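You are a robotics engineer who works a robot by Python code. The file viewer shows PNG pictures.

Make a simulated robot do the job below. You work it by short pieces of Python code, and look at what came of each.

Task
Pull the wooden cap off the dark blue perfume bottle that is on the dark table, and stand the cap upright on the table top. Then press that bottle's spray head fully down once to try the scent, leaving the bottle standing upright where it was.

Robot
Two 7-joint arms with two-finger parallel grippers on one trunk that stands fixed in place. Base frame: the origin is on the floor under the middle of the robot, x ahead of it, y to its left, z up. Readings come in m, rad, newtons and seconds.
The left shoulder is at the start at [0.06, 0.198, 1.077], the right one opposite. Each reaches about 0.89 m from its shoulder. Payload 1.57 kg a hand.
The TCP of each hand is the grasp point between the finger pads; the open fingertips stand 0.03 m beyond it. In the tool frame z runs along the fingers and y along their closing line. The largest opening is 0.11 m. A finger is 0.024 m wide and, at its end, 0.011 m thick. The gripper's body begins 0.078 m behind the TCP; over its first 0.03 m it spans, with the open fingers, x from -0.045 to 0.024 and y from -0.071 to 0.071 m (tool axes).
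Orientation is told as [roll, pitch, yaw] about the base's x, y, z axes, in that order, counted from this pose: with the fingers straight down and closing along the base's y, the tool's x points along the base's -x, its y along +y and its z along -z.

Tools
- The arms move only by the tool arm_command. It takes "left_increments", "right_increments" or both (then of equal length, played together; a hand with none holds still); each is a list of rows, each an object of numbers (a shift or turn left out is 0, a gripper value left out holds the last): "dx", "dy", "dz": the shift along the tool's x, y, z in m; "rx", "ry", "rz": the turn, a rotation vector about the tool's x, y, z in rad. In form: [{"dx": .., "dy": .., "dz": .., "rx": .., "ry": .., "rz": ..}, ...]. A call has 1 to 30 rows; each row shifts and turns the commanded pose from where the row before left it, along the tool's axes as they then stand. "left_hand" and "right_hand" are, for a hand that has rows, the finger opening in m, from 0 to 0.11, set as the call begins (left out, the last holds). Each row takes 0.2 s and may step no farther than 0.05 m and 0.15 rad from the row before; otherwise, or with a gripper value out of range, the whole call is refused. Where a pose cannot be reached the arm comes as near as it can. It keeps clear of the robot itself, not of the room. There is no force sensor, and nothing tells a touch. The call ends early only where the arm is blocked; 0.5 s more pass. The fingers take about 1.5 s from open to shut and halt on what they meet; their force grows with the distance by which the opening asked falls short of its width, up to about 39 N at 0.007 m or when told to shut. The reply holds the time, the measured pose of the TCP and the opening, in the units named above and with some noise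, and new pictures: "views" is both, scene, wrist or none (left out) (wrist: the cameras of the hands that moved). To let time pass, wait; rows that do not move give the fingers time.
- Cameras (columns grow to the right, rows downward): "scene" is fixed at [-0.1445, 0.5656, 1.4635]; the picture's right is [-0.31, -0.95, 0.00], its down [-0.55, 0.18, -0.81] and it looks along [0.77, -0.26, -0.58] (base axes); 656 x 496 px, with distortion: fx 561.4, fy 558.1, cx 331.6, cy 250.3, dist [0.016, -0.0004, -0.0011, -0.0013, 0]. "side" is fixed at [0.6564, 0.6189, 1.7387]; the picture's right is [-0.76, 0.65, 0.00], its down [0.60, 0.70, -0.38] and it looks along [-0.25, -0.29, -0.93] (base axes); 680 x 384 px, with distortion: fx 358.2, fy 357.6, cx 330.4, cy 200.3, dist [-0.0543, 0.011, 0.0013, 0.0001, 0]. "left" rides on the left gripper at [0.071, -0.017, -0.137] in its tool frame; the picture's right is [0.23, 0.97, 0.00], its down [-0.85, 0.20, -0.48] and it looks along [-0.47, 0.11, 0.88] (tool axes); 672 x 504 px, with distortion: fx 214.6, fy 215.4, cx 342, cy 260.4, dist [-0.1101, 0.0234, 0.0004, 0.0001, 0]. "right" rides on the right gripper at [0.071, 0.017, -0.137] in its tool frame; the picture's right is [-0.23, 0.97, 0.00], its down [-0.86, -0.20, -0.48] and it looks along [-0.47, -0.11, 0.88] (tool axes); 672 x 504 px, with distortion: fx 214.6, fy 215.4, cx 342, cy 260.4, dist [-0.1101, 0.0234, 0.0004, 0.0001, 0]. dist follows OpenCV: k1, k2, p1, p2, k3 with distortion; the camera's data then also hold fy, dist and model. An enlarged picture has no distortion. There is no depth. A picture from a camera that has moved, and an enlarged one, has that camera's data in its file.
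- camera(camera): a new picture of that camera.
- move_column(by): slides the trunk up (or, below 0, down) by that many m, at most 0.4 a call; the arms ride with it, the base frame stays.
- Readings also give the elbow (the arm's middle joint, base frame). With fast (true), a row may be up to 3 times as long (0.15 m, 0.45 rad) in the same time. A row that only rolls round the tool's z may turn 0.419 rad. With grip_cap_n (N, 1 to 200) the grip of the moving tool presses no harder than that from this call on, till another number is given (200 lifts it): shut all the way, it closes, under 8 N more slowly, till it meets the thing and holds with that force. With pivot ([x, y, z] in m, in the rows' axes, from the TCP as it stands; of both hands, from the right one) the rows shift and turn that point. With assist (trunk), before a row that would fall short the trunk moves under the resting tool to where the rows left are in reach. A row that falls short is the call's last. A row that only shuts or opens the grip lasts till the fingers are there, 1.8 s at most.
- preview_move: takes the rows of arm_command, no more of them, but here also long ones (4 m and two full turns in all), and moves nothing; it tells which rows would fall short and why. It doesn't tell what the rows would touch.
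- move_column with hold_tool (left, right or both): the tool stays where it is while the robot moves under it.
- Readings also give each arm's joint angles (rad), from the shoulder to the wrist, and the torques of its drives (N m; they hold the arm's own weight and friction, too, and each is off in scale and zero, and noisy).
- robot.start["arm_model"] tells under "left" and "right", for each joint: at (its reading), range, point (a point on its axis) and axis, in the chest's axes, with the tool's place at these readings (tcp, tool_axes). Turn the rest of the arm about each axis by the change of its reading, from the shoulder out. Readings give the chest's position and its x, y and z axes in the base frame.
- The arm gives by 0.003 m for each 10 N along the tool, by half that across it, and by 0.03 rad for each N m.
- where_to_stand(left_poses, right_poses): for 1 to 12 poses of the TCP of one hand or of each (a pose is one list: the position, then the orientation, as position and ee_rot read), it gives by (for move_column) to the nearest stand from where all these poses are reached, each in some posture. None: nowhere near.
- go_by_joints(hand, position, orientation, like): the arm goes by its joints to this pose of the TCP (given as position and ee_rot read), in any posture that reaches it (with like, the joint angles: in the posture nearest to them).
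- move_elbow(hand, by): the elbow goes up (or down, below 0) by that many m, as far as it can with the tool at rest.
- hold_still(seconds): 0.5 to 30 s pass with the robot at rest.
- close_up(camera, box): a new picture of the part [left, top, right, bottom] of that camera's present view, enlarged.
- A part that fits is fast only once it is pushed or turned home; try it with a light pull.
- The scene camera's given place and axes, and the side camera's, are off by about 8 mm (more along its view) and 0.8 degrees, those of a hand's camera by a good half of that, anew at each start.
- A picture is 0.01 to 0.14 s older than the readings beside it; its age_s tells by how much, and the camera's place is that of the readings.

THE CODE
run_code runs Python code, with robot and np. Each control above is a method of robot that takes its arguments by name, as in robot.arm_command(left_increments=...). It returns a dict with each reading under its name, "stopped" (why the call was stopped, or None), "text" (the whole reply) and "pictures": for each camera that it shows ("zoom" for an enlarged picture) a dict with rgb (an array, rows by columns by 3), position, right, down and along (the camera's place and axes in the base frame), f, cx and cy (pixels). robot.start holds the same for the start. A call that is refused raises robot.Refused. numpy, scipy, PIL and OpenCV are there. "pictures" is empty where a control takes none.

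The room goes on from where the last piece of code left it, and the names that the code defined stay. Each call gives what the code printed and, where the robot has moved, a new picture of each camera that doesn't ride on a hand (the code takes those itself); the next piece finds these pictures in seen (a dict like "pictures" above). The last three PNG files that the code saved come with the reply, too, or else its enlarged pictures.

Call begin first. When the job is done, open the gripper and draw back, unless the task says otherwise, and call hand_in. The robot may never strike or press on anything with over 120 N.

Request:
begin()

```text
The code runs in /workdir/runs/start0.
time_s: 0.0
left_position: [0.271, 0.3765, 1.0937]
left_ee_rot: [-0.001, 0.002, -0.001]
left_grip_width: 0.1099
left_joint angles: [0.93, -0.546, 0.37, 2.122, -0.103, 1.339, -0.578]
left_joint torques: [-1.64, -4.72, 0.63, -7.29, 0.06, -0.04, 0.05]
left_elbow: [-0.0055, 0.1894, 1.378]
right_position: [0.3905, 0.0247, 1.1147]
right_ee_rot: [0.002, 0.001, 0.002]
right_grip_width: 0.1101
right_joint angles: [-0.918, 0.304, -0.209, 1.669, -0.202, 1.41, 0.766]
right_joint torques: [-2.78, -7.69, 2.33, -9.89, 0.06, 0.1, -0.07]
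right_elbow: [0.1418, -0.2064, 1.3787]
trunk travel left (down, up): [-0.525, 0.065]
chest position: [-0.0001, 0.0009, 1.0765]
chest axes: [[1.0, 0.0004, -0.0007], [-0.0004, 1.0, -0.0006], [0.0007, 0.0006, 1.0]]
at 0 s; pictures: scene, side
```

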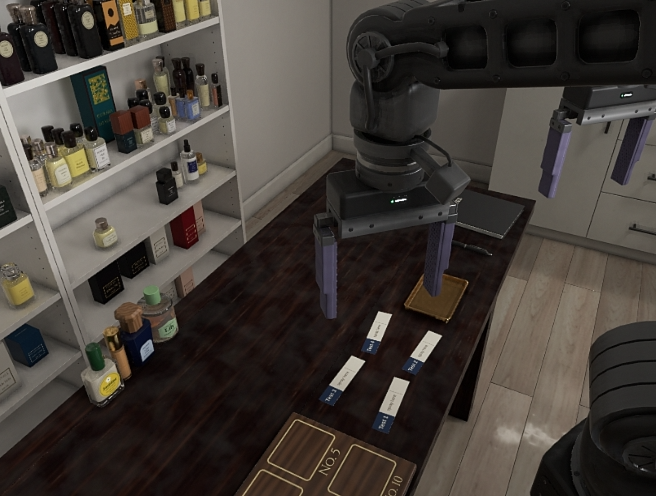

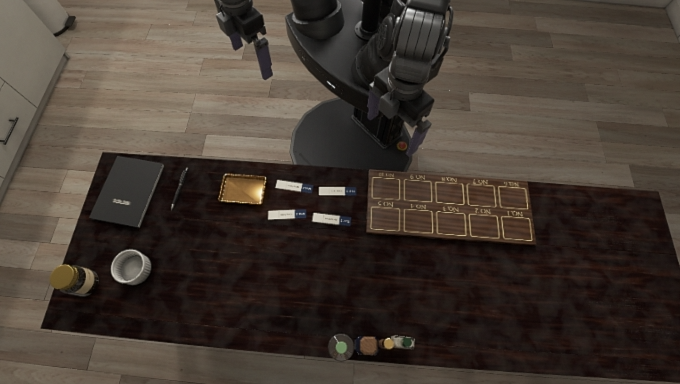

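```python
from PIL import Image
print(robot.start.keys())
for k,v in robot.start['pictures'].items():
    print(k,{a:b for a,b in v.items() if a!='rgb'})
print(robot.start['arm_model'])
r=robot.close_up(camera='scene',box=[65,275,195,415]); z1=r['pictures']['zoom']
print({a:b for a,b in z1.items() if a!='rgb'}, z1['rgb'].shape)
Image.fromarray(z1['rgb']).save('z1.png')
r=robot.close_up(camera='side',box=[315,310,435,384]); z2=r['pictures']['zoom']
print({a:b for a,b in z2.items() if a!='rgb'}, z2['rgb'].shape)
Image.fromarray(z2['rgb']).save('z2.png')
r=robot.camera(camera='left'); Image.fromarray(r['pictures']['left']['rgb']).save('l.png')
print(r['text'])
```

```text
dict_keys(['stopped', 'text', 'time_s', 'left_position', 'left_ee_rot', 'left_grip_width', 'left_joint angles', 'left_joint torques', 'left_elbow', 'right_position', 'right_ee_rot', 'right_grip_width', 'right_joint angles', 'right_joint torques', 'right_elbow', 'trunk travel left (down, up)', 'chest position', 'chest axes', 'pictures', 'arm_model'])
scene {'position': array([-0.1445,  0.5656,  1.4635]), 'right': array([-0.3133, -0.9497,  0.    ]), 'down': array([-0.5505,  0.1816, -0.8148]), 'along': array([ 0.7738, -0.2553, -0.5797]), 'f': 561.4, 'cx': 331.6, 'cy': 250.3, 'fy': 558.1, 'dist': array([ 0.016 , -0.0004, -0.0011, -0.0013,  0.    ]), 'model': 'radial', 'age_s': 0.087}
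right {'position': array([0.3202, 0.0396, 1.2509]), 'right': array([0.2257, 0.9742, 0.0011]), 'down': array([ 0.8559, -0.1988,  0.4774]), 'along': array([ 0.4653, -0.1068, -0.8787]), 'f': 214.6, 'cx': 342.0, 'cy': 260.4, 'fy': 215.4, 'dist': array([-1.101e-01,  2.340e-02,  4.000e-04,  1.000e-04,  0.000e+00]), 'model': 'radial', 'age_s': 0.02}
left {'position': array([0.1998, 0.3579, 1.2305]), 'right': array([-0.2278,  0.9737, -0.0013]), 'down': array([0.8555, 0.2008, 0.4773]), 'along': array([ 0.465 ,  0.1076, -0.8788]), 'f': 214.6, 'cx': 342.0, 'cy': 260.4, 'fy': 215.4, 'dist': array([-1.101e-01,  2.340e-02,  4.000e-04,  1.000e-04,  0.000e+00]), 'model': 'radial', 'age_s': 0.054}
side {'position': array([0.6564, 0.6189, 1.7387]), 'right': array([-0.7588,  0.6514,  0.    ]), 'down': array([ 0.6028,  0.7022, -0.3788]), 'along': array([-0.2468, -0.2874, -0.9255]), 'f': 358.2, 'cx': 330.4, 'cy': 200.3, 'fy': 357.6, 'dist': array([-0.0543,  0.011 ,  0.0013,  0.0001,  0.    ]), 'model': 'radial', 'age_s': 0.051}
{'left': {'at': [0.93096, -0.54664, 0.37036, 2.1218, -0.10228, 1.33832, -0.5777], 'range': [[-2.25147, 2.25147], [-1.46608, 2.05949], [-2.56563, 2.56563], [0.03491, 2.56563], [-2.86234, 2.86234], [-1.41372, 1.41372], [-3.00197, 3.00197]], 'point': [[0.0594, 0.1429, -0.1502], [0.0593, 0.1978, 0.0004], [0.0305, 0.1886, 0.0877], [-0.0089, 0.1874, 0.3028], [0.0834, 0.252, 0.3131], [0.2691, 0.3732, 0.2607], [0.2691, 0.3732, 0.1907]], 'axis': [[-0.0006, 0.3423, 0.9396], [-0.8021, 0.5609, -0.2049], [0.311, 0.0994, -0.9452], [-0.5632, 0.8204, -0.099], [-0.8151, -0.5318, 0.2297], [-0.5464, 0.8376, 0.0003], [-0.0004, -0.0007, 1.0]], 'slides': [False, False, False, False, False, False, False], 'tcp': [0.2692, 0.3733, 0.0177], 'tool_axes': [[-1.0, -0.0002, -0.0004], [-0.0002, 1.0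, 0.0007], [0.0004, 0.0007, -1.0]]}, 'right': {'at': [-0.91857, 0.30421, -0.20944, 1.66923, -0.20298, 1.40988, 0.76707], 'range': [[-2.25147, 2.25147], [-1.46608, 2.05949], [-2.56563, 2.56563], [0.03491, 2.56563], [-2.86234, 2.86234], [-1.41372, 1.41372], [-3.00197, 3.00197]], 'point': [[0.0594, -0.144, -0.1504], [0.0593, -0.1991, 0.0002], [0.076, -0.2087, 0.0905], [0.1415, -0.2067, 0.2991], [0.2267, -0.1345, 0.3169], [0.3886, 0.0216, 0.2807], [0.3886, 0.0217, 0.2107]], 'axis': [[0.0006, 0.3435, -0.9392], [-0.7948, 0.5701, 0.208], [0.1811, -0.1042, 0.9779], [-0.657, 0.7271, 0.1991], [0.7105, 0.6855, -0.1591], [-0.6944, 0.7196, 0.0002], [0.0007, 0.0009, -1.0]], 'slides': [False, False, False, False, False, False, False], 'tcp': [0.3887, 0.0219, 0.0377], 'tool_axes': [[-1.0, -0.0005, -0.0007], [-0.0005, 1.0, 0.0009], [0.0007, 0.0009, -1.0]]}}
{'position': array([-0.1445,  0.5656,  1.4635]), 'right': array([-0.3133, -0.9497,  0.    ]), 'down': array([-0.5505,  0.1816, -0.8148]), 'along': array([ 0.7738, -0.2553, -0.5797]), 'f': 2004.0, 'cx': 1044.2, 'cy': -88.9, 'age_s': 0.087} (502, 656, 3)
{'position': array([0.6564, 0.6189, 1.7387]), 'right': array([-0.7588,  0.6514,  0.    ]), 'down': array([ 0.6028,  0.7022, -0.3788]), 'along': array([-0.2468, -0.2874, -0.9255]), 'f': 1797.9, 'cx': 112.2, 'cy': -553.6, 'age_s': 0.051} (385, 680, 3)
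taken
at 0 s; pictures: z1.png, z2.png, l.png
```

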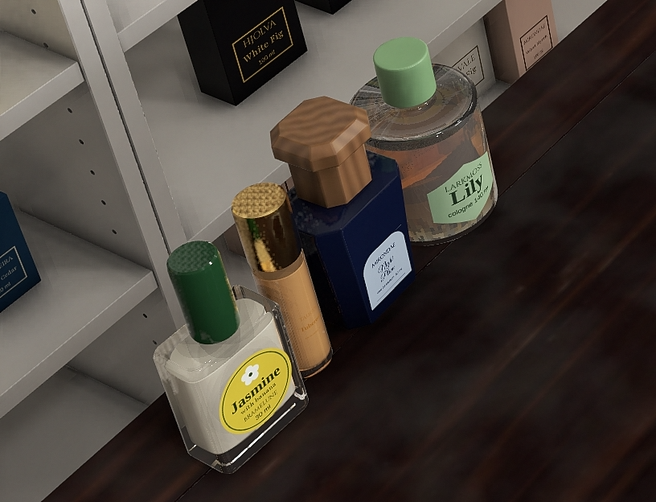

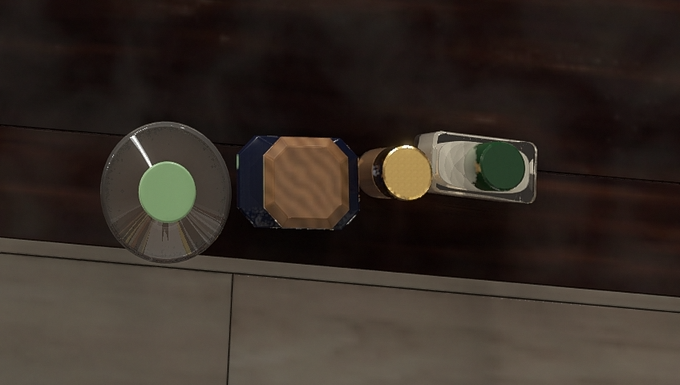

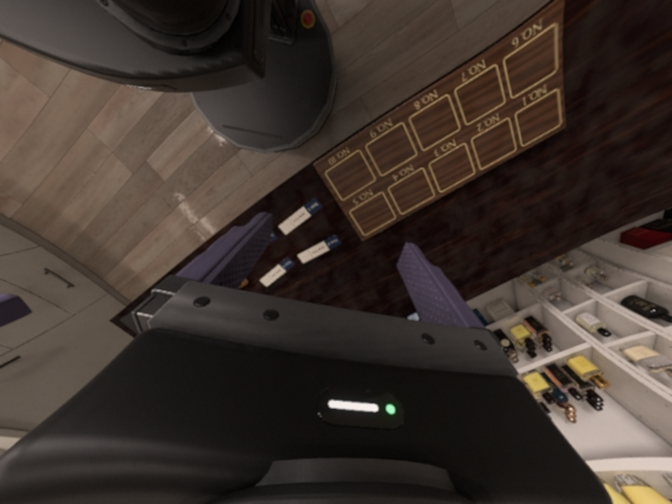

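```python
import cv2
from scipy.spatial.transform import Rotation as Rot
np.set_printoptions(precision=4,suppress=True)
def ray(p,u,v):
    fy=p.get('fy',p['f'])
    if 'dist' in p:
        K=np.array([[p['f'],0,p['cx']],[0,fy,p['cy']],[0,0,1.]])
        x,y=cv2.undistortPointsIter(np.array([[[u,v]]],float),K,np.array(p['dist'],float),None,None,(3,100,1e-9))[0,0]
    else:
        x,y=(u-p['cx'])/p['f'],(v-p['cy'])/fy
    d=x*np.array(p['right'])+y*np.array(p['down'])+np.array(p['along'])
    return np.array(p['position'],float),d/np.linalg.norm(d)
def tri(*rays):
    A=np.zeros((3,3));b=np.zeros(3)
    for o,d in rays:
        M=np.eye(3)-np.outer(d,d);A+=M;b+=M@o
    X=np.linalg.solve(A,b)
    return X,[float(np.round(np.linalg.norm(np.cross(X-o,d)),4)) for o,d in rays]
def onz(p,u,v,z):
    o,d=ray(p,u,v);return o+d*(z-o[2])/d[2]
def proj(p,X):
    X=np.atleast_2d(X)-np.array(p['position'])
    c=np.stack([X@np.array(p['right']),X@np.array(p['down']),X@np.array(p['along'])],1)
    K=np.array([[p['f'],0,p['cx']],[0,p.get('fy',p['f']),p['cy']],[0,0,1.]])
    return cv2.projectPoints(c,np.zeros(3),np.zeros(3),K,np.array(p.get('dist',np.zeros(5)),float))[0][:,0]
def save(p,n): Image.fromarray(p['rgb']).save(n)
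S=robot.start['pictures']
print('cap',tri(ray(z1,321,121),ray(z2,306,184)))
print('green',tri(ray(z1,401,53),ray(z2,167,191)))
print('gold',tri(ray(z1,259,199),ray(z2,407,172)))
print('dgreen',tri(ray(z1,193,259),ray(z2,501,166)))
print('board corner',tri(ray(S['scene'],294,412),ray(S['side'],367,233)))
print('table corner',tri(ray(S['scene'],535,199),ray(S['side'],102,152)))
print('card',tri(ray(S['scene'],381,423),ray(S['side'],351,191)))
print('card',tri(ray(S['scene'],330,397),ray(S['side'],346,220)))
print('card',tri(ray(S['scene'],371,346),ray(S['side'],300,214)))
print('card',tri(ray(S['scene'],413,366),ray(S['side'],307,189)))
r=robot.close_up(camera='scene',box=[90,280,180,380]); z3=r['pictures']['zoom'];save(z3,'z3.png')
r=robot.close_up(camera='side',box=[300,160,400,250]); z4=r['pictures']['zoom'];save(z4,'z4.png')
r=robot.close_up(camera='scene',box=[280,300,450,450]); z5=r['pictures']['zoom'];save(z5,'z5.png')
```

```text
cap (array([0.5919, 0.6679, 0.873 ]), [0.0078, 0.0078])
green (array([0.6404, 0.631 , 0.8645]), [0.0067, 0.0067])
gold (array([0.5538, 0.6948, 0.8685]), [0.0071, 0.0071])
dgreen (array([0.5208, 0.72  , 0.8725]), [0.0071, 0.0071])
board corner (array([0.3872, 0.4557, 0.7799]), [0.0068, 0.0068])
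table corner (array([ 0.8402, -0.2866,  0.7635]), [0.0007, 0.0007])
card (array([0.3332, 0.3335, 0.7731]), [0.0025, 0.0025])
card (array([0.4041, 0.3904, 0.7716]), [0.0033, 0.0033])
card (array([0.4912, 0.2882, 0.7667]), [0.004, 0.004])
card (array([0.4257, 0.2398, 0.7673]), [0.0043, 0.0043])
at 0 s; pictures: z3.png, z4.png, z5.png
```

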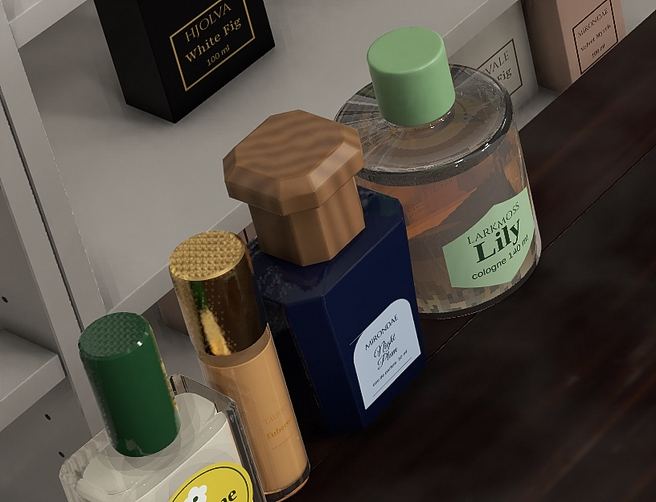

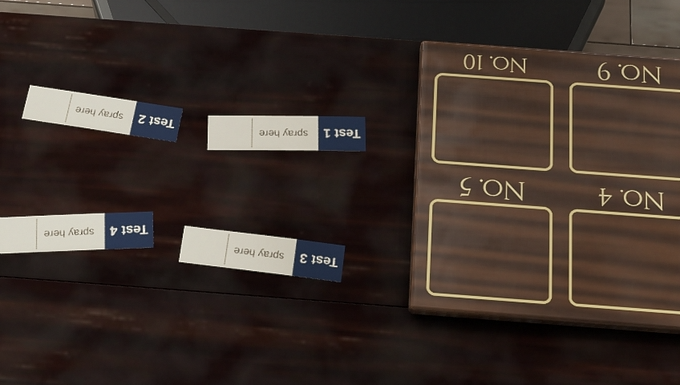

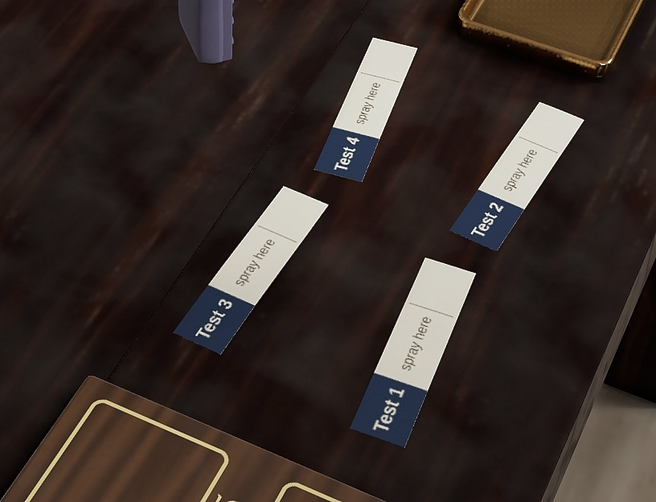

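```python
R0=np.array([[-1,0,0],[0,1,0],[0,0,-1.]])
def rpy2R(r): return Rot.from_euler('xyz',r).as_matrix()@R0
def R2rpy(R): return Rot.from_matrix(R@R0.T).as_euler('xyz')
def Rtool(az,tilt):
    # fingers lean out toward azimuth az (deg) by tilt (deg) from straight down; closing line level
    return Rot.from_euler('z',az,degrees=True).as_matrix()@Rot.from_euler('y',-tilt,degrees=True).as_matrix()@R0
print(Rtool(0,90))
def pose(p,R): return [float(a) for a in list(p)+list(R2rpy(R))]
AM=robot.start['arm_model']
for h in AM:
    P=np.array(AM[h]['point']); print(h,np.linalg.norm(np.diff(P,axis=0),axis=1))
for az,t in [(-37,0),(143,0),(-37,20),(53,0),(53,15),(53,25),(53,35),(53,45),(53,70),(53,90),(8,20),(8,30),(8,45),(8,70),(8,90),(-37,45),(-37,80)]:
    try:
        r=robot.where_to_stand(left_poses=[pose([0.592,0.668,0.85],Rtool(az,t))]); print(az,t,r['text'])
    except Exception as e: print(az,t,e)
```

```text
[[-0.  0.  1.]
 [ 0.  1.  0.]
 [-1.  0. -0.]]
left [0.1603 0.0924 0.2187 0.1131 0.2279 0.07  ]
right [0.1604 0.0923 0.2187 0.1131 0.2278 0.07  ]
-37 0 by: None
143 0 by: None
-37 20 by: None
53 0 by: None
53 15 by: None
53 25 by: 0.0
53 35 by: 0.0
53 45 by: 0.0
53 70 by: 0.0
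code3:15: UserWarning: Gimbal lock detected. Setting third angle to zero since it is not possible to uniquely determine all angles.
  r=robot.where_to_stand(left_poses=[pose([0.592,0.668,0.85],Rtool(az,t))]); print(az,t,r['text'])
53 90 by: -0.1
8 20 by: None
8 30 by: 0.0
8 45 by: 0.0
8 70 by: -0.1
8 90 by: -0.2
-37 45 by: None
-37 80 by: None
at 0 s; pictures: scene, side
```

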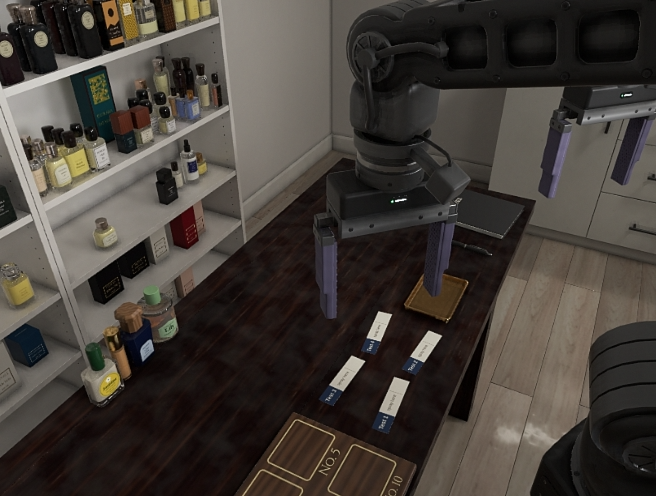

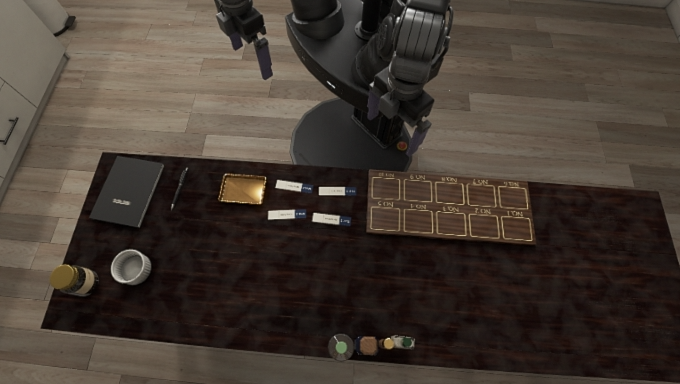

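```python
import warnings; warnings.filterwarnings('ignore')
last=dict(robot.start)
def upd(r):
    for k,v in r.items():
        if k!='pictures': last[k]=v
    return r
def cur(h): return np.array(last[h+'_position']),rpy2R(last[h+'_ee_rot'])
CMD={h:cur(h) for h in ('left','right')}
def mkrows(p0,Ra,p1,Rb,step=0.03,astep=0.12,n=None):
    rv=Rot.from_matrix(Ra.T@Rb).as_rotvec(); d=np.array(p1)-p0
    if n is None: n=max(1,int(np.ceil(max(np.linalg.norm(d)/step,np.linalg.norm(rv)/astep))))
    rows=[];R=Ra.copy();dR=Rot.from_rotvec(rv/n).as_matrix()
    for i in range(n):
        t=R.T@d/n
        rows.append(dict(dx=float(t[0]),dy=float(t[1]),dz=float(t[2]),rx=float(rv[0]/n),ry=float(rv[1]/n),rz=float(rv[2]/n)))
        R=R@dR
    return rows
def status(h):
    p,R=cur(h);pc,Rc=CMD[h]
    print(h,'pos',p,'err mm',np.round((p-pc)*1e3,1),'rot err deg',np.round(np.degrees(Rot.from_matrix(R@Rc.T).as_rotvec()),2),'grip',last[h+'_grip_width'],'q',last[h+'_joint angles'],'elbow',last[h+'_elbow'],'chest z',last['chest position'][2])
def prev(h,*wps,step=0.05,astep=0.15):
    p0,Ra=CMD[h];rows=[]
    for p,R in wps:
        rows+=mkrows(p0,Ra,np.array(p),R,n=max(1,int(24/len(wps))));p0,Ra=np.array(p),R
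    r=robot.preview_move(**{h+'_increments':rows});print(r['text']);return r
def mv(h,p=None,R=None,grip=None,step=0.03,astep=0.12,quiet=False,**kw):
    p0,Ra=CMD[h]
    p=p0 if p is None else np.array(p,float); R=Ra if R is None else R
    rows=mkrows(p0,Ra,p,R,step,astep)
    if grip is not None: kw[h+'_hand']=grip
    for i in range(0,len(rows),30):
        r=upd(robot.arm_command(**{h+'_increments':rows[i:i+30]},**kw))
        if r['stopped']:
            print('STOPPED',r['stopped'],r['text']); CMD[h]=cur(h); raise RuntimeError('stopped')
    CMD[h]=(p,R)
    if not quiet: status(h)
    return r
def cam(c,n=None):
    p=robot.camera(camera=c)['pictures'][c]
    if n: save(p,n)
    return p
def zoom(c,box,n=None):
    p=robot.close_up(camera=c,box=[int(b) for b in box])['pictures']['zoom']
    if n: save(p,n)
    return p
def zoomat(c,X,half,n=None):
    p=cam(c); u,v=proj(p,np.array(X,float))[0]; H,W=p['rgb'].shape[:2]
    hw=half; hh=half*H/W
    u=np.clip(u,hw,W-hw); v=np.clip(v,hh,H-hh)
    return zoom(c,[u-hw,v-hh,u+hw,v+hh],n)
def dirv(a): return np.array([np.cos(np.radians(a)),np.sin(np.radians(a)),0])
Z=np.array([0,0,1.])
N=dirv(53);U=dirv(143)
B=np.array([0.592,0.668,0.])
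T1=B-0.09*N+0.95*Z
prev('left',(T1,Rtool(53,30)))
```

```text
every row is in reach
at 0 s; pictures: scene, side
```

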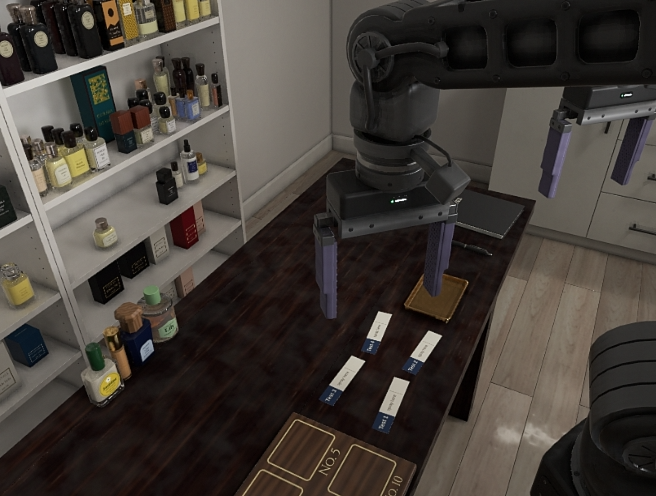

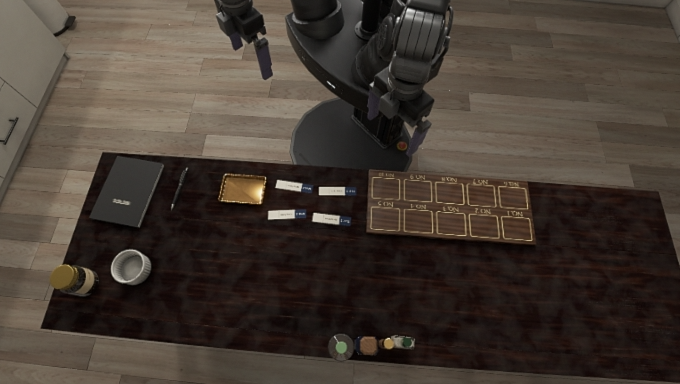

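```python
mv('left',T1,Rtool(53,30))
a0=cam('left','a0.png')
a1=zoomat('left',B+0.82*Z,70,'a1.png')
print({k:v for k,v in a1.items() if k!='rgb'})
```

```text
left pos [0.5361 0.5946 0.9505] err mm [-1.7 -1.5  0.5] rot err deg [ 0.16 -0.12  0.4 ] grip 0.1099 q [0.915, 0.417, 0.466, 1.566, -1.051, 0.721, 0.983] elbow [0.1672, 0.3968, 1.2904] chest z 1.0768
{'position': array([0.4725, 0.4793, 1.0336]), 'right': array([-0.8988,  0.4228, -0.1155]), 'down': array([0.1369, 0.521 , 0.8425]), 'along': array([ 0.4163,  0.7415, -0.5261]), 'f': 993.3, 'cx': 350.5, 'cy': 477.7, 'age_s': 0.025}
at 3 s; pictures: scene, side, a0.png, a1.png
```

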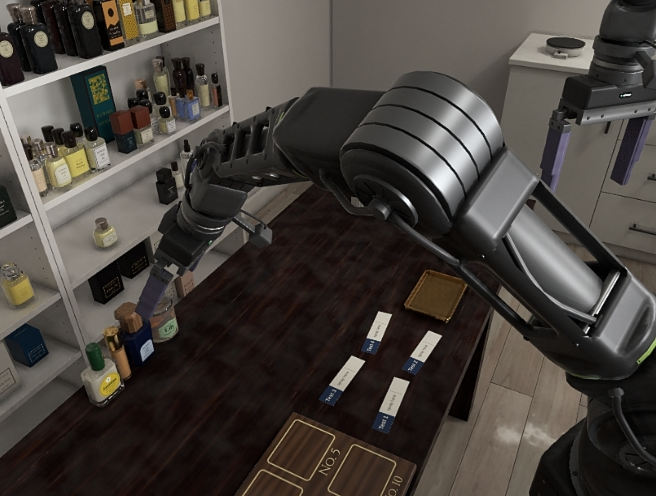

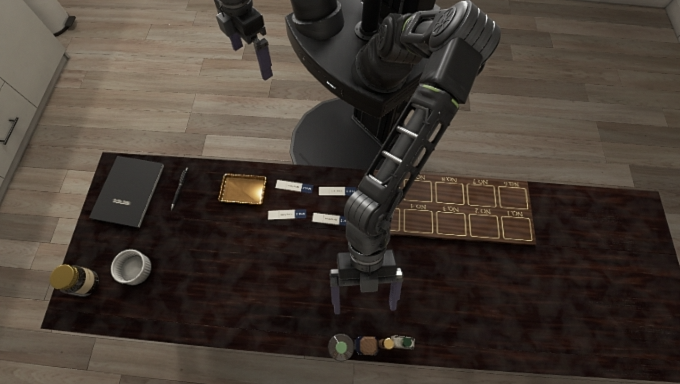

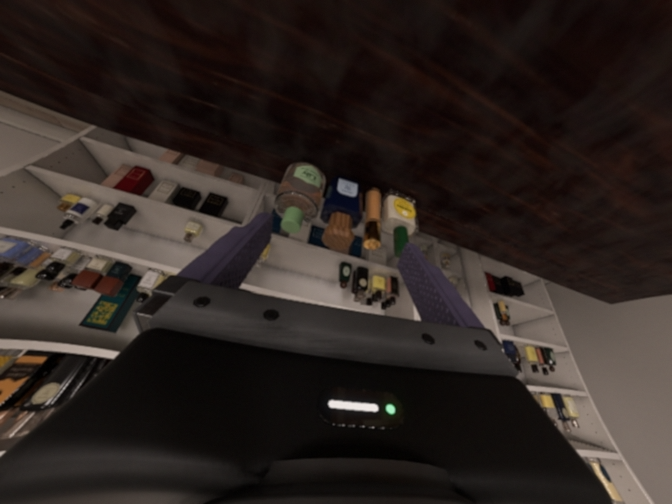

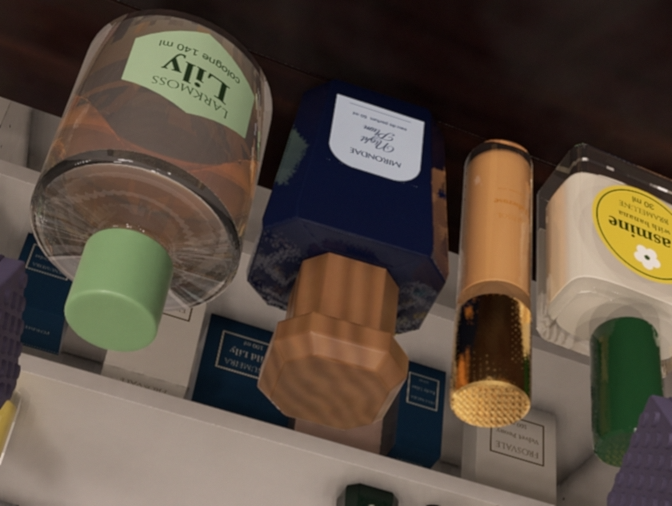

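```python
T2=B-0.015*N+0.95*Z
mv('left',T2,Rtool(53,30))
a2=zoomat('left',B+0.825*Z,70,'a2.png')
T3=B-0.05*dirv(8)+0.93*Z
prev('left',(T3,Rtool(8,40)))
mv('left',B-0.05*N+0.97*Z,Rtool(30,35))
mv('left',T3,Rtool(8,40))
a3=zoomat('left',B+0.825*Z,80,'a3.png')
```

```text
left pos [0.5793 0.6529 0.9508] err mm [-3.7 -3.1  0.8] rot err deg [ 0.17 -0.    0.29] grip 0.1099 q [0.883, 0.641, 0.475, 1.171, -0.988, 0.836, 0.763] elbow [0.2052, 0.4203, 1.2396] chest z 1.0767
every row is in reach
left pos [0.5606 0.626  0.9713] err mm [-1.3 -2.1  1.3] rot err deg [ 0.06  0.09 -0.08] grip 0.1099 q [1.183, 0.48, 0.705, 1.457, -0.841, 0.583, 0.3] elbow [0.1459, 0.4202, 1.2714] chest z 1.077
left pos [0.5406 0.6597 0.9328] err mm [-1.9 -1.3  2.8] rot err deg [-0.07  0.17 -0.07] grip 0.1099 q [1.532, 0.731, 1.052, 1.358, -0.639, 0.593, -0.478] elbow [0.0972, 0.4775, 1.2054] chest z 1.077
at 7 s; pictures: scene, side, a2.png, a3.png
```

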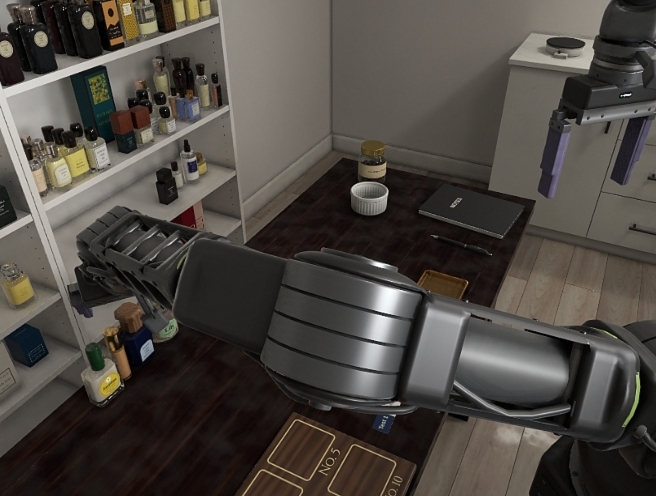

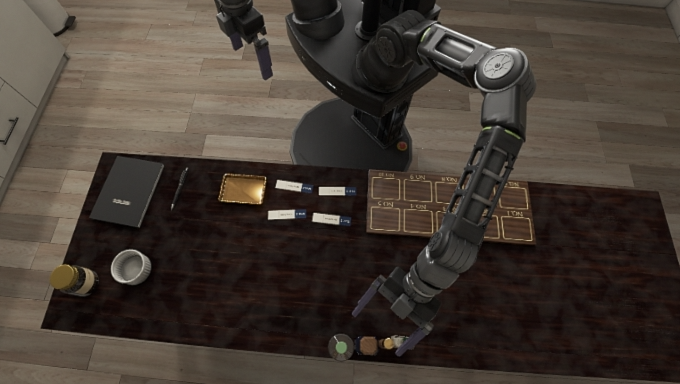

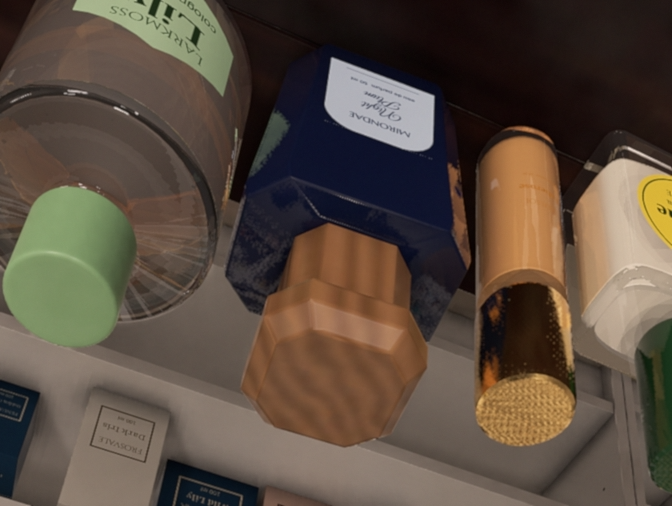

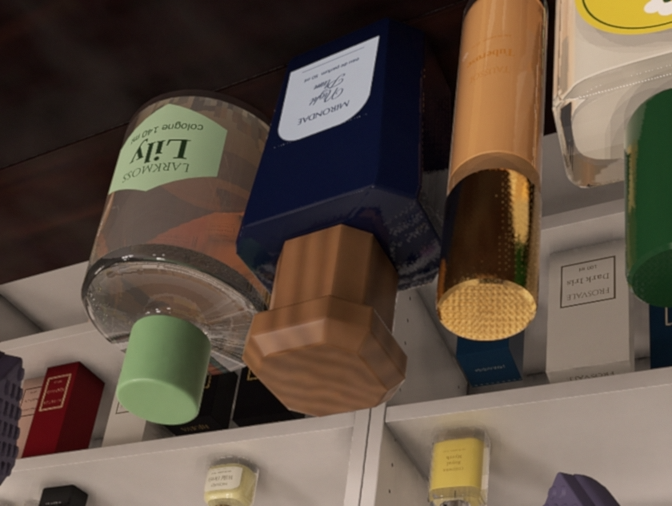

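```python
F={'lab1':[(337,94),(331,57),(290,71)],'lab2':[(424,122),(433,92),(380,36)],'gold':[(490,403),(525,410),(487,309)],'green':[(112,315),(63,297),(158,400)],'cap':[(330,390),(328,388),(325,385)],'st1':[(331,252),(330,223),(285,240)],'st2':[(386,268),(397,245),(338,224)]}
for k,v in F.items():
    X,e=tri(*[ray(p,*uv) for p,uv in zip((a1,a2,a3),v)])
    print(k,X,e,'u,n',np.round([(X-B)@U,(X-B)@N],4))
def bright(p,g=0.55,s=1.5):
    im=(255*(p['rgb']/255.)**g).astype(np.uint8)
    return cv2.resize(im,None,fx=s,fy=s,interpolation=cv2.INTER_CUBIC)
for i,p in enumerate((a1,a2,a3)): Image.fromarray(bright(p)).save(f'b{i}.png')
```

```text
lab1 [0.5891 0.6453 0.7663] [0.002, 0.001, 0.003] u,n [-0.0113 -0.0199]
lab2 [0.5677 0.6652 0.7651] [0.0021, 0.0006, 0.0023] u,n [ 0.0177 -0.0168]
gold [0.5526 0.6978 0.8584] [0.0012, 0.0005, 0.0016] u,n [0.0494 0.0001]
green [0.6404 0.6318 0.8575] [0.0007, 0.0008, 0.0015] u,n [-0.0604  0.0002]
cap [0.5909 0.6708 0.8659] [0.0007, 0.0005, 0.0005] u,n [0.0026 0.0016]
st1 [0.5863 0.6529 0.8296] [0.0014, 0.0009, 0.0022] u,n [-0.0046 -0.0155]
st2 [0.5738 0.6638 0.8297] [0.0014, 0.0008, 0.0021] u,n [ 0.012  -0.0143]
at 7 s; pictures: b0.png, b1.png, b2.png
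```

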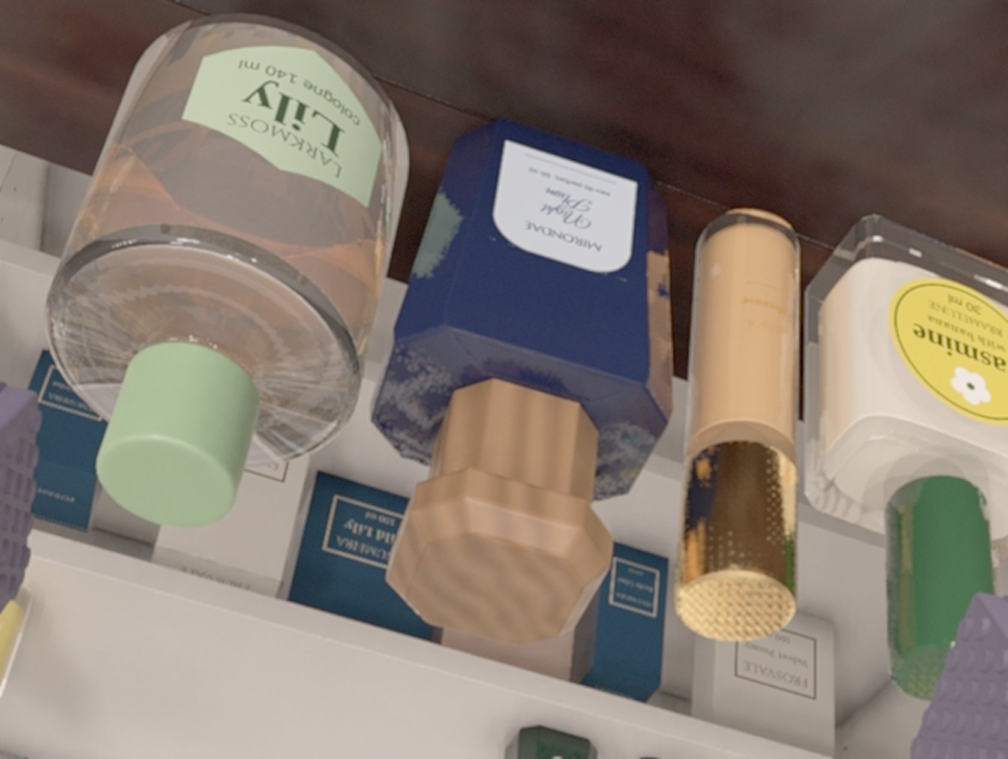

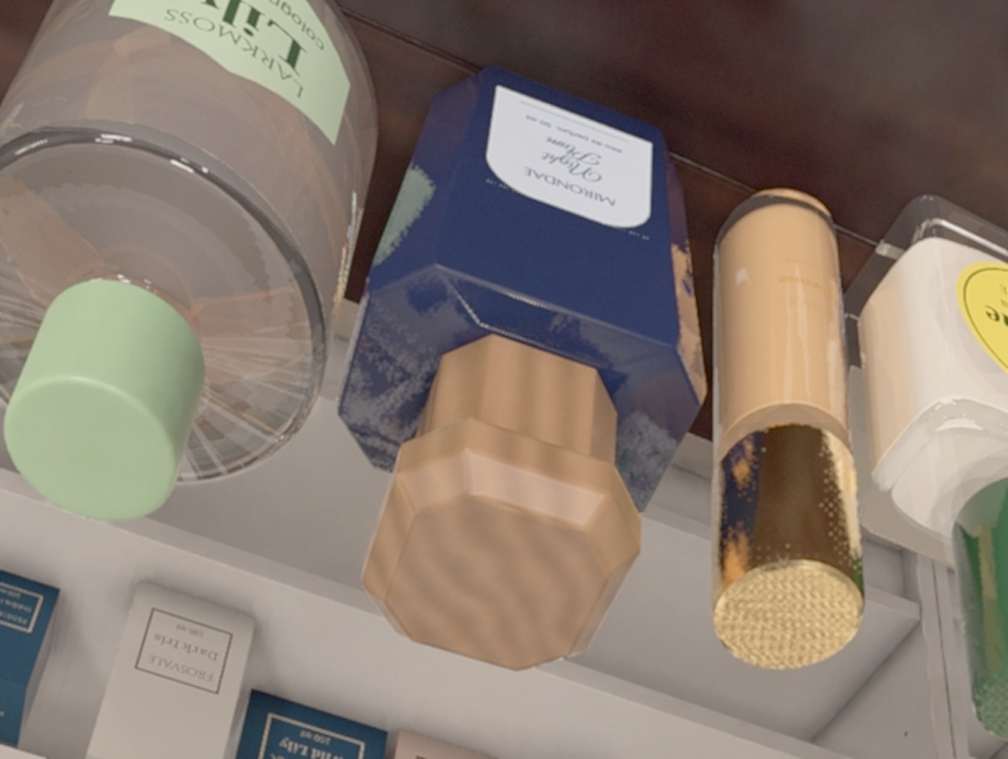

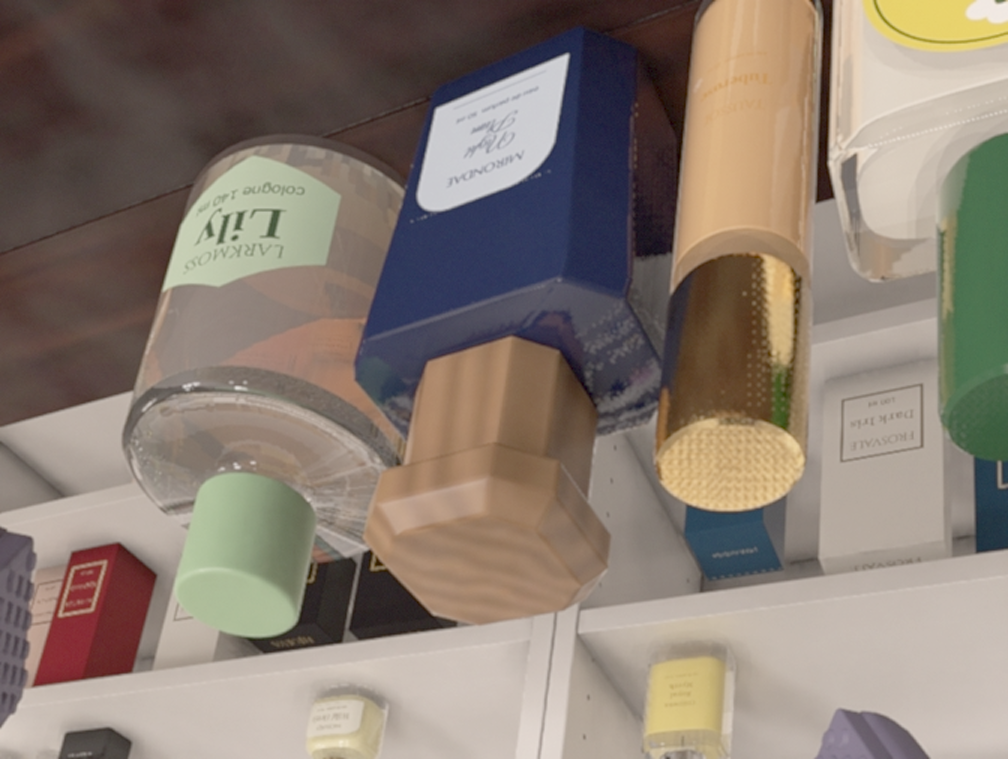

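```python
mv('left',B-0.08*N+0.99*Z,Rtool(20,30),quiet=True)
C=np.array([0.42,0.32,0.757])
views=[]
def lookpose(az,tilt,dist,roll=0):
    R=Rtool(az,tilt)@Rot.from_euler('z',roll,degrees=True).as_matrix()
    c=np.array([0.071,-0.017,-0.137]); d=np.array([-0.47,0.11,0.88])-0.40*np.array([-0.85,0.20,-0.48]); d/=np.linalg.norm(d)
    return C-R@(c+d*dist),R
for az,t,d,ro in [(20,20,0.30,0),(70,10,0.29,0),(120,0,0.29,0),(40,0,0.36,0),(-20,25,0.30,0),(-70,10,0.29,0),(-110,0,0.29,0),(-30,-12,0.29,0)]:
    p,R=lookpose(az,t,d,ro); print(az,t,p)
    print(robot.where_to_stand(left_poses=[pose(p,R)])['text'])
```

```text
20 20 [0.3962 0.3206 0.9199]
by: 0.0
70 10 [0.4148 0.3319 0.9118]
by: 0.0
120 0 [0.3942 0.3468 0.9078]
by: 0.0
40 0 [0.4367 0.3432 0.9772]
by: 0.0
-20 25 [0.3889 0.3406 0.9174]
by: 0.0
-70 10 [0.4316 0.3143 0.9118]
by: 0.0
-110 0 [0.4161 0.283  0.9078]
by: 0.0
-30 -12 [0.4822 0.2944 0.897 ]
by: 0.0
at 9 s; pictures: scene, side
```

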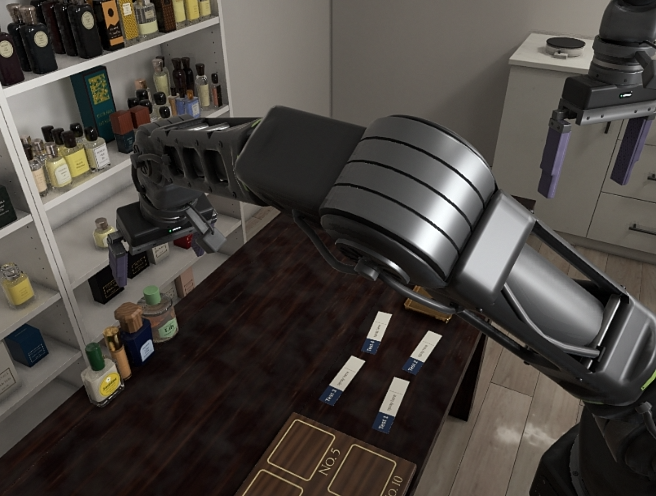

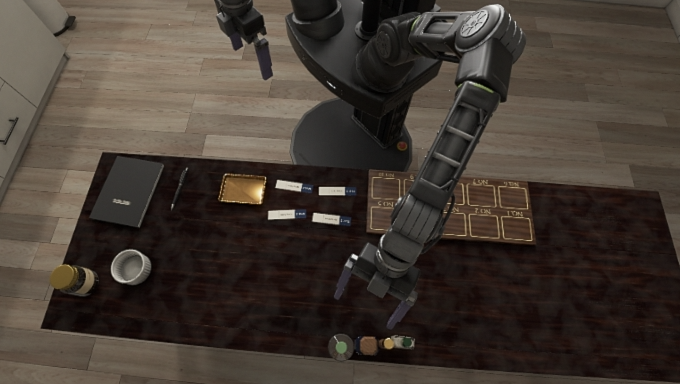

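```python
for az,t,d,ro in [(20,20,0.30,0),(70,10,0.29,0),(120,0,0.29,0),(40,0,0.36,0),(-20,25,0.30,0),(-70,10,0.29,0),(-110,0,0.29,0),(-30,-12,0.29,0)]:
    p,R=lookpose(az,t,d,ro)
    try: mv('left',p,R)
    except RuntimeError: break
    upd(robot.hold_still(seconds=0.6))
    v=zoomat('left',C,125); views.append((v,cur('left')))
status('left')
def rect(p,c,z,half=0.17,res=0.0005):
    n=int(2*half/res); xs=c[0]+(np.arange(n)-n/2)*res; ys=c[1]+(np.arange(n)-n/2)*res
    XX,YY=np.meshgrid(xs,ys[::-1]); P=np.stack([XX.ravel(),YY.ravel(),np.full(n*n,z)],1)
    uv=proj(p,P).reshape(n,n,2).astype(np.float32)
    return cv2.remap(p['rgb'],uv[...,0],uv[...,1],cv2.INTER_CUBIC),(xs,ys[::-1])
ims=[rect(v,C,0.757,res=0.001)[0] for v,_ in views]
while len(ims)<8: ims.append(np.zeros_like(ims[0]))
Image.fromarray(np.vstack([np.hstack(ims[:4]),np.hstack(ims[4:])])).save('m.png')
```

```text
left pos [0.3925 0.3179 0.9204] err mm [-3.7 -2.7  0.5] rot err deg [0.17 0.01 0.46] grip 0.1099 q [1.342, -0.258, 1.044, 2.48, -0.361, 0.354, 0.347] elbow [0.0771, 0.2378, 1.3854] chest z 1.0757
left pos [0.4155 0.3294 0.9123] err mm [ 0.7 -2.5  0.5] rot err deg [-0.14  0.05  0.02] grip 0.1099 q [2.101, -0.429, 1.772, 2.189, -0.091, 0.656, 1.012] elbow [0.1587, 0.2012, 1.3699] chest z 1.0757
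left pos [0.3938 0.3436 0.9093] err mm [-0.4 -3.2  1.5] rot err deg [ 0.16 -0.04  0.21] grip 0.1099 q [2.185, -0.49, 1.665, 2.147, 0.248, 0.787, 1.471] elbow [0.1772, 0.1962, 1.3652] chest z 1.0753
left pos [0.4368 0.3401 0.9789] err mm [ 0.1 -3.1  1.7] rot err deg [-0.02  0.21  0.45] grip 0.1099 q [2.183, -0.37, 1.77, 1.925, 0.044, 1.007, 0.307] elbow [0.1587, 0.2262, 1.3719] chest z 1.078
left pos [0.3884 0.3384 0.9185] err mm [-0.5 -2.2  1.1] rot err deg [ 0.08 -0.07  0.05] grip 0.1099 q [1.134, -0.161, 0.55, 2.421, 0.361, 0.433, -1.29] elbow [0.069, 0.282, 1.3747] chest z 1.0781
left pos [0.4308 0.3125 0.9144] err mm [-0.8 -1.8  2.6] rot err deg [ 0.27 -0.14 -0.03] grip 0.1099 q [1.018, 0.216, 0.764, 2.056, -0.421, 0.859, -1.241] elbow [0.1267, 0.3632, 1.3333] chest z 1.0751
left pos [0.4146 0.2797 0.9088] err mm [-1.5 -3.3  1. ] rot err deg [-0.03  0.25 -0.18] grip 0.1099 q [0.899, 0.234, 0.82, 2.143, -0.67, 0.923, -1.578] elbow [0.1386, 0.3535, 1.3326] chest z 1.0752
left pos [0.4823 0.2927 0.8976] err mm [ 0.1 -1.7  0.6] rot err deg [ 0.15 -0.18  0.39] grip 0.1099 q [0.504, 0.546, 0.524, 1.733, -0.764, 1.246, -0.134] elbow [0.2323, 0.3518, 1.2827] chest z 1.0751
left pos [0.4821 0.2925 0.8973] err mm [-0.1 -1.9  0.3] rot err deg [ 0.13 -0.11  0.17] grip 0.1099 q [0.506, 0.545, 0.524, 1.735, -0.766, 1.244, -0.136] elbow [0.2323, 0.3518, 1.2827] chest z 1.0751
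at 32 s; pictures: scene, side, m.png
```

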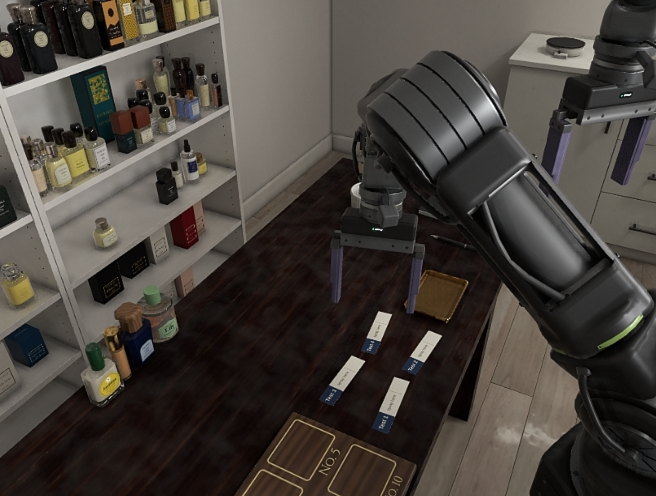

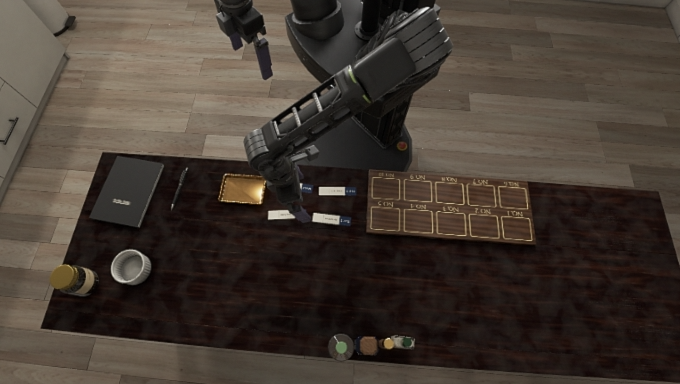

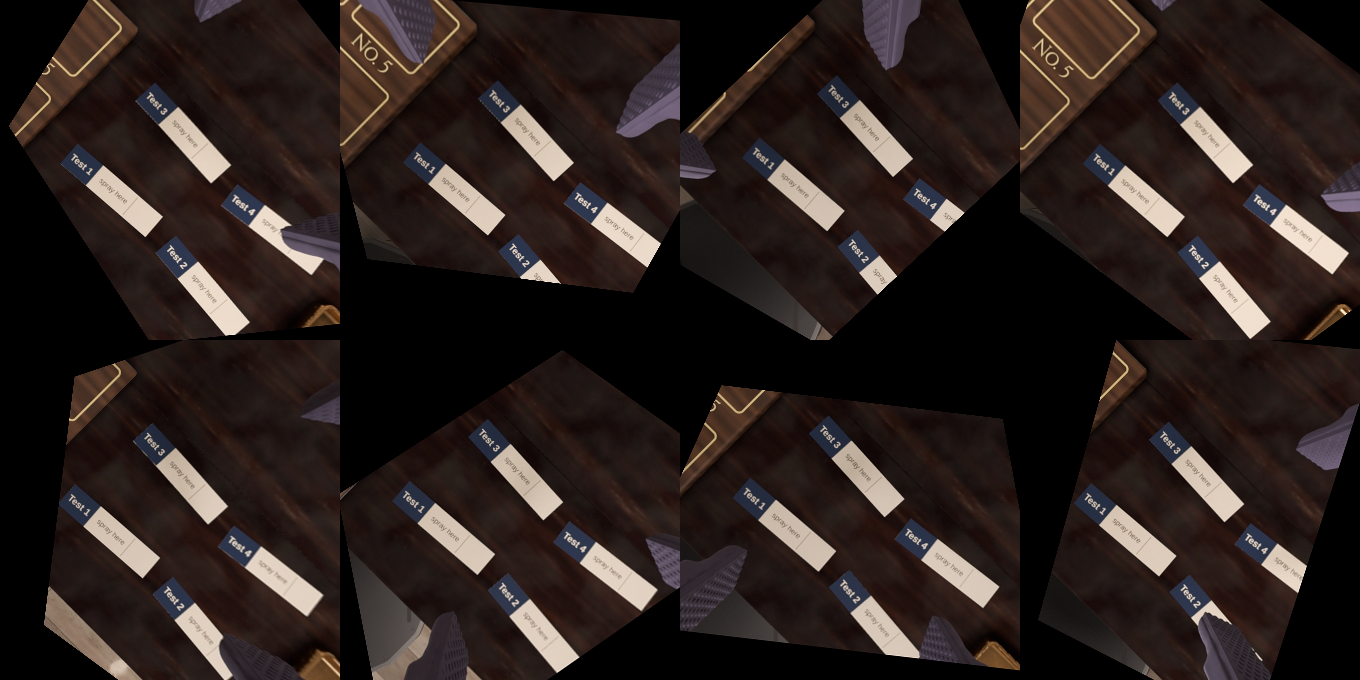

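```python
from scipy.optimize import least_squares
RE=[rect(v,C,0.757,res=0.0005) for v,_ in views]
G=[cv2.cvtColor(r[0],cv2.COLOR_RGB2GRAY).astype(np.float32) for r in RE]
xs,ys=RE[0][1]
ref=3
pts=[(1178,105),(1104,165),(1263,205),(1197,258),(1240,170),(1172,225),(1335,260),(1255,325)]
pts=[((a-1020)*2,b*2) for a,b in pts]
obs=[]
h=26
for j,(a,b) in enumerate(pts):
    T=G[ref][b-h:b+h+1,a-h:a+h+1]
    if T.shape!=(2*h+1,2*h+1): continue
    for i in range(len(G)):
        Gp=cv2.copyMakeBorder(G[i],100,100,100,100,cv2.BORDER_CONSTANT)
        W=Gp[b+100-h-40:b+100+h+41,a+100-h-40:a+100+h+41]
        M=cv2.matchTemplate(W,T,cv2.TM_CCOEFF_NORMED); _,mx,_,(x,y)=cv2.minMaxLoc(M)
        if mx<0.95 or x in(0,80) or y in (0,80): continue
        dx=0.5*(M[y,x-1]-M[y,x+1])/(M[y,x-1]-2*M[y,x]+M[y,x+1]); dy=0.5*(M[y-1,x]-M[y+1,x])/(M[y-1,x]-2*M[y,x]+M[y+1,x])
        X=np.array([xs[0]+(a+x+dx-40)*0.0005,ys[0]-(b+y+dy-40)*0.0005,0.757])
        obs.append((i,j,proj(views[i][0],X)[0]))
print(len(obs))
def fix(p,c):
    # c: shift (camera axes) and turn (camera axes)
    A=np.stack([p['right'],p['down'],p['along']],1); A2=A@Rot.from_rotvec(c[3:6]).as_matrix()
    q=dict(p); q['position']=np.array(p['position'])+A@c[:3]; q['right'],q['down'],q['along']=A2.T
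    return q
def res(x):
    c=x[:6];zt=x[6];P=x[7:].reshape(-1,2);r=[]
    for i,j,uv in obs: r+=list((onz(fix(views[i][0],c),*uv,zt)[:2]-P[j])/0.0007)
    r+=list(c[:3]/0.004)+list(c[3:]/0.008)
    return np.array(r)
x0=np.r_[np.zeros(6),0.757,np.array([[xs[a],ys[b]] for a,b in pts]).ravel()]
s=least_squares(res,x0,loss='soft_l1',x_scale=0.001)
cov=np.linalg.pinv(s.jac.T@s.jac)
print(s.x[:7],np.sqrt(np.diag(cov))[:7],'rms mm',np.sqrt(np.mean(res(s.x)[:-6]**2))*0.7, 'before',np.sqrt(np.mean(res(x0)[:-6]**2))*0.7)
CL=s.x[:6]; ZT=s.x[6]
for k,v in F.items():
    X,e=tri(*[ray(fix(p,CL),*uv) for p,uv in zip((a1,a2,a3),v)])
    print(k,X,e,'u,n',np.round([(X-B)@U,(X-B)@N],4))
```

```text
54
[-0.0001  0.0026 -0.0002  0.0007  0.0165  0.0029  0.7607] [0.0013 0.0019 0.0034 0.0037 0.006  0.0077 0.0006] rms mm 0.5637408376519272 before 4.947594684679592
lab1 [0.5852 0.6486 0.7692] [0.001, 0.0007, 0.001] u,n [-0.0062 -0.0196]
lab2 [0.5635 0.668  0.7686] [0.0011, 0.0011, 0.0004] u,n [ 0.0228 -0.0172]
gold [0.5487 0.6996 0.8618] [0.0006, 0.0005, 0.0005] u,n [ 0.0536 -0.0009]
green [0.6376 0.6358 0.859 ] [0.0005, 0.0005, 0.0002] u,n [-0.0558  0.0017]
cap [0.5874 0.6736 0.8684] [0.0009, 0.001, 0.0007] u,n [0.007  0.0017]
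st1 [0.5828 0.6559 0.8322] [0.0008, 0.0007, 0.0007] u,n [ 0.     -0.0152]
st2 [0.5702 0.6665 0.8326] [0.0007, 0.0006, 0.0007] u,n [ 0.0165 -0.0144]
at 32 s; pictures: none, as the robot has not moved
```

```python
BC=np.array([0.5870,0.6734,0]); BY=139.0
def octa(c,yaw,w,d,ch,z):
    u=dirv(yaw);n=dirv(yaw-90);a,b=w/2,d/2
    P=[(a-ch,b),(a,b-ch),(a,-b+ch),(a-ch,-b),(-a+ch,-b),(-a,-b+ch),(-a,b-ch),(-a+ch,b)]
    return np.array([np.array([c[0],c[1],z])+x*u+y*n for x,y in P])
def circ(c,r,z): return np.array([[c[0]+r*np.cos(t),c[1]+r*np.sin(t),z] for t in np.linspace(0,2*np.pi,32,endpoint=False)])
def overlay(p,loops,name,s=1.5,g=0.55):
    im=bright(p,g,s).copy()
    for L in loops:
        uv=(proj(p,L)+0.5)*s-0.5
        cv2.polylines(im,[np.round(uv*16).astype(np.int32)],True,(0,255,0),1,cv2.LINE_AA,4)
    Image.fromarray(im).save(name)
def model(c,yaw,dz=0):
    return [octa(c,yaw,0.058,0.042,0.010,0.760+dz),octa(c,yaw,0.058,0.042,0.010,0.825+dz),octa(c,yaw,0.031,0.031,0.007,0.8324+dz),octa(c,yaw,0.040,0.040,0.009,0.856+dz),octa(c,yaw,0.040,0.040,0.009,0.864+dz),octa(c,yaw,0.033,0.033,0.0075,0.8684+dz)]
GOLD=np.array([0.5487,0.6996]);GREEN=np.array([0.6376,0.6358])
nb=[circ(GOLD,0.012,0.8618),circ(GOLD,0.012,0.76),circ(GREEN,0.014,0.859),circ(GREEN,0.033,0.825),circ(GREEN,0.033,0.76)]
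overlay(fix(a2,CL),model(BC,BY)+nb,'o1.png')
overlay(fix(a3,CL),model(BC,BY)+nb,'o2.png')
f1=zoom('scene',[310,215,450,320],'f1.png')
```

```text
at 32 s; pictures: o1.png, o2.png, f1.png
```

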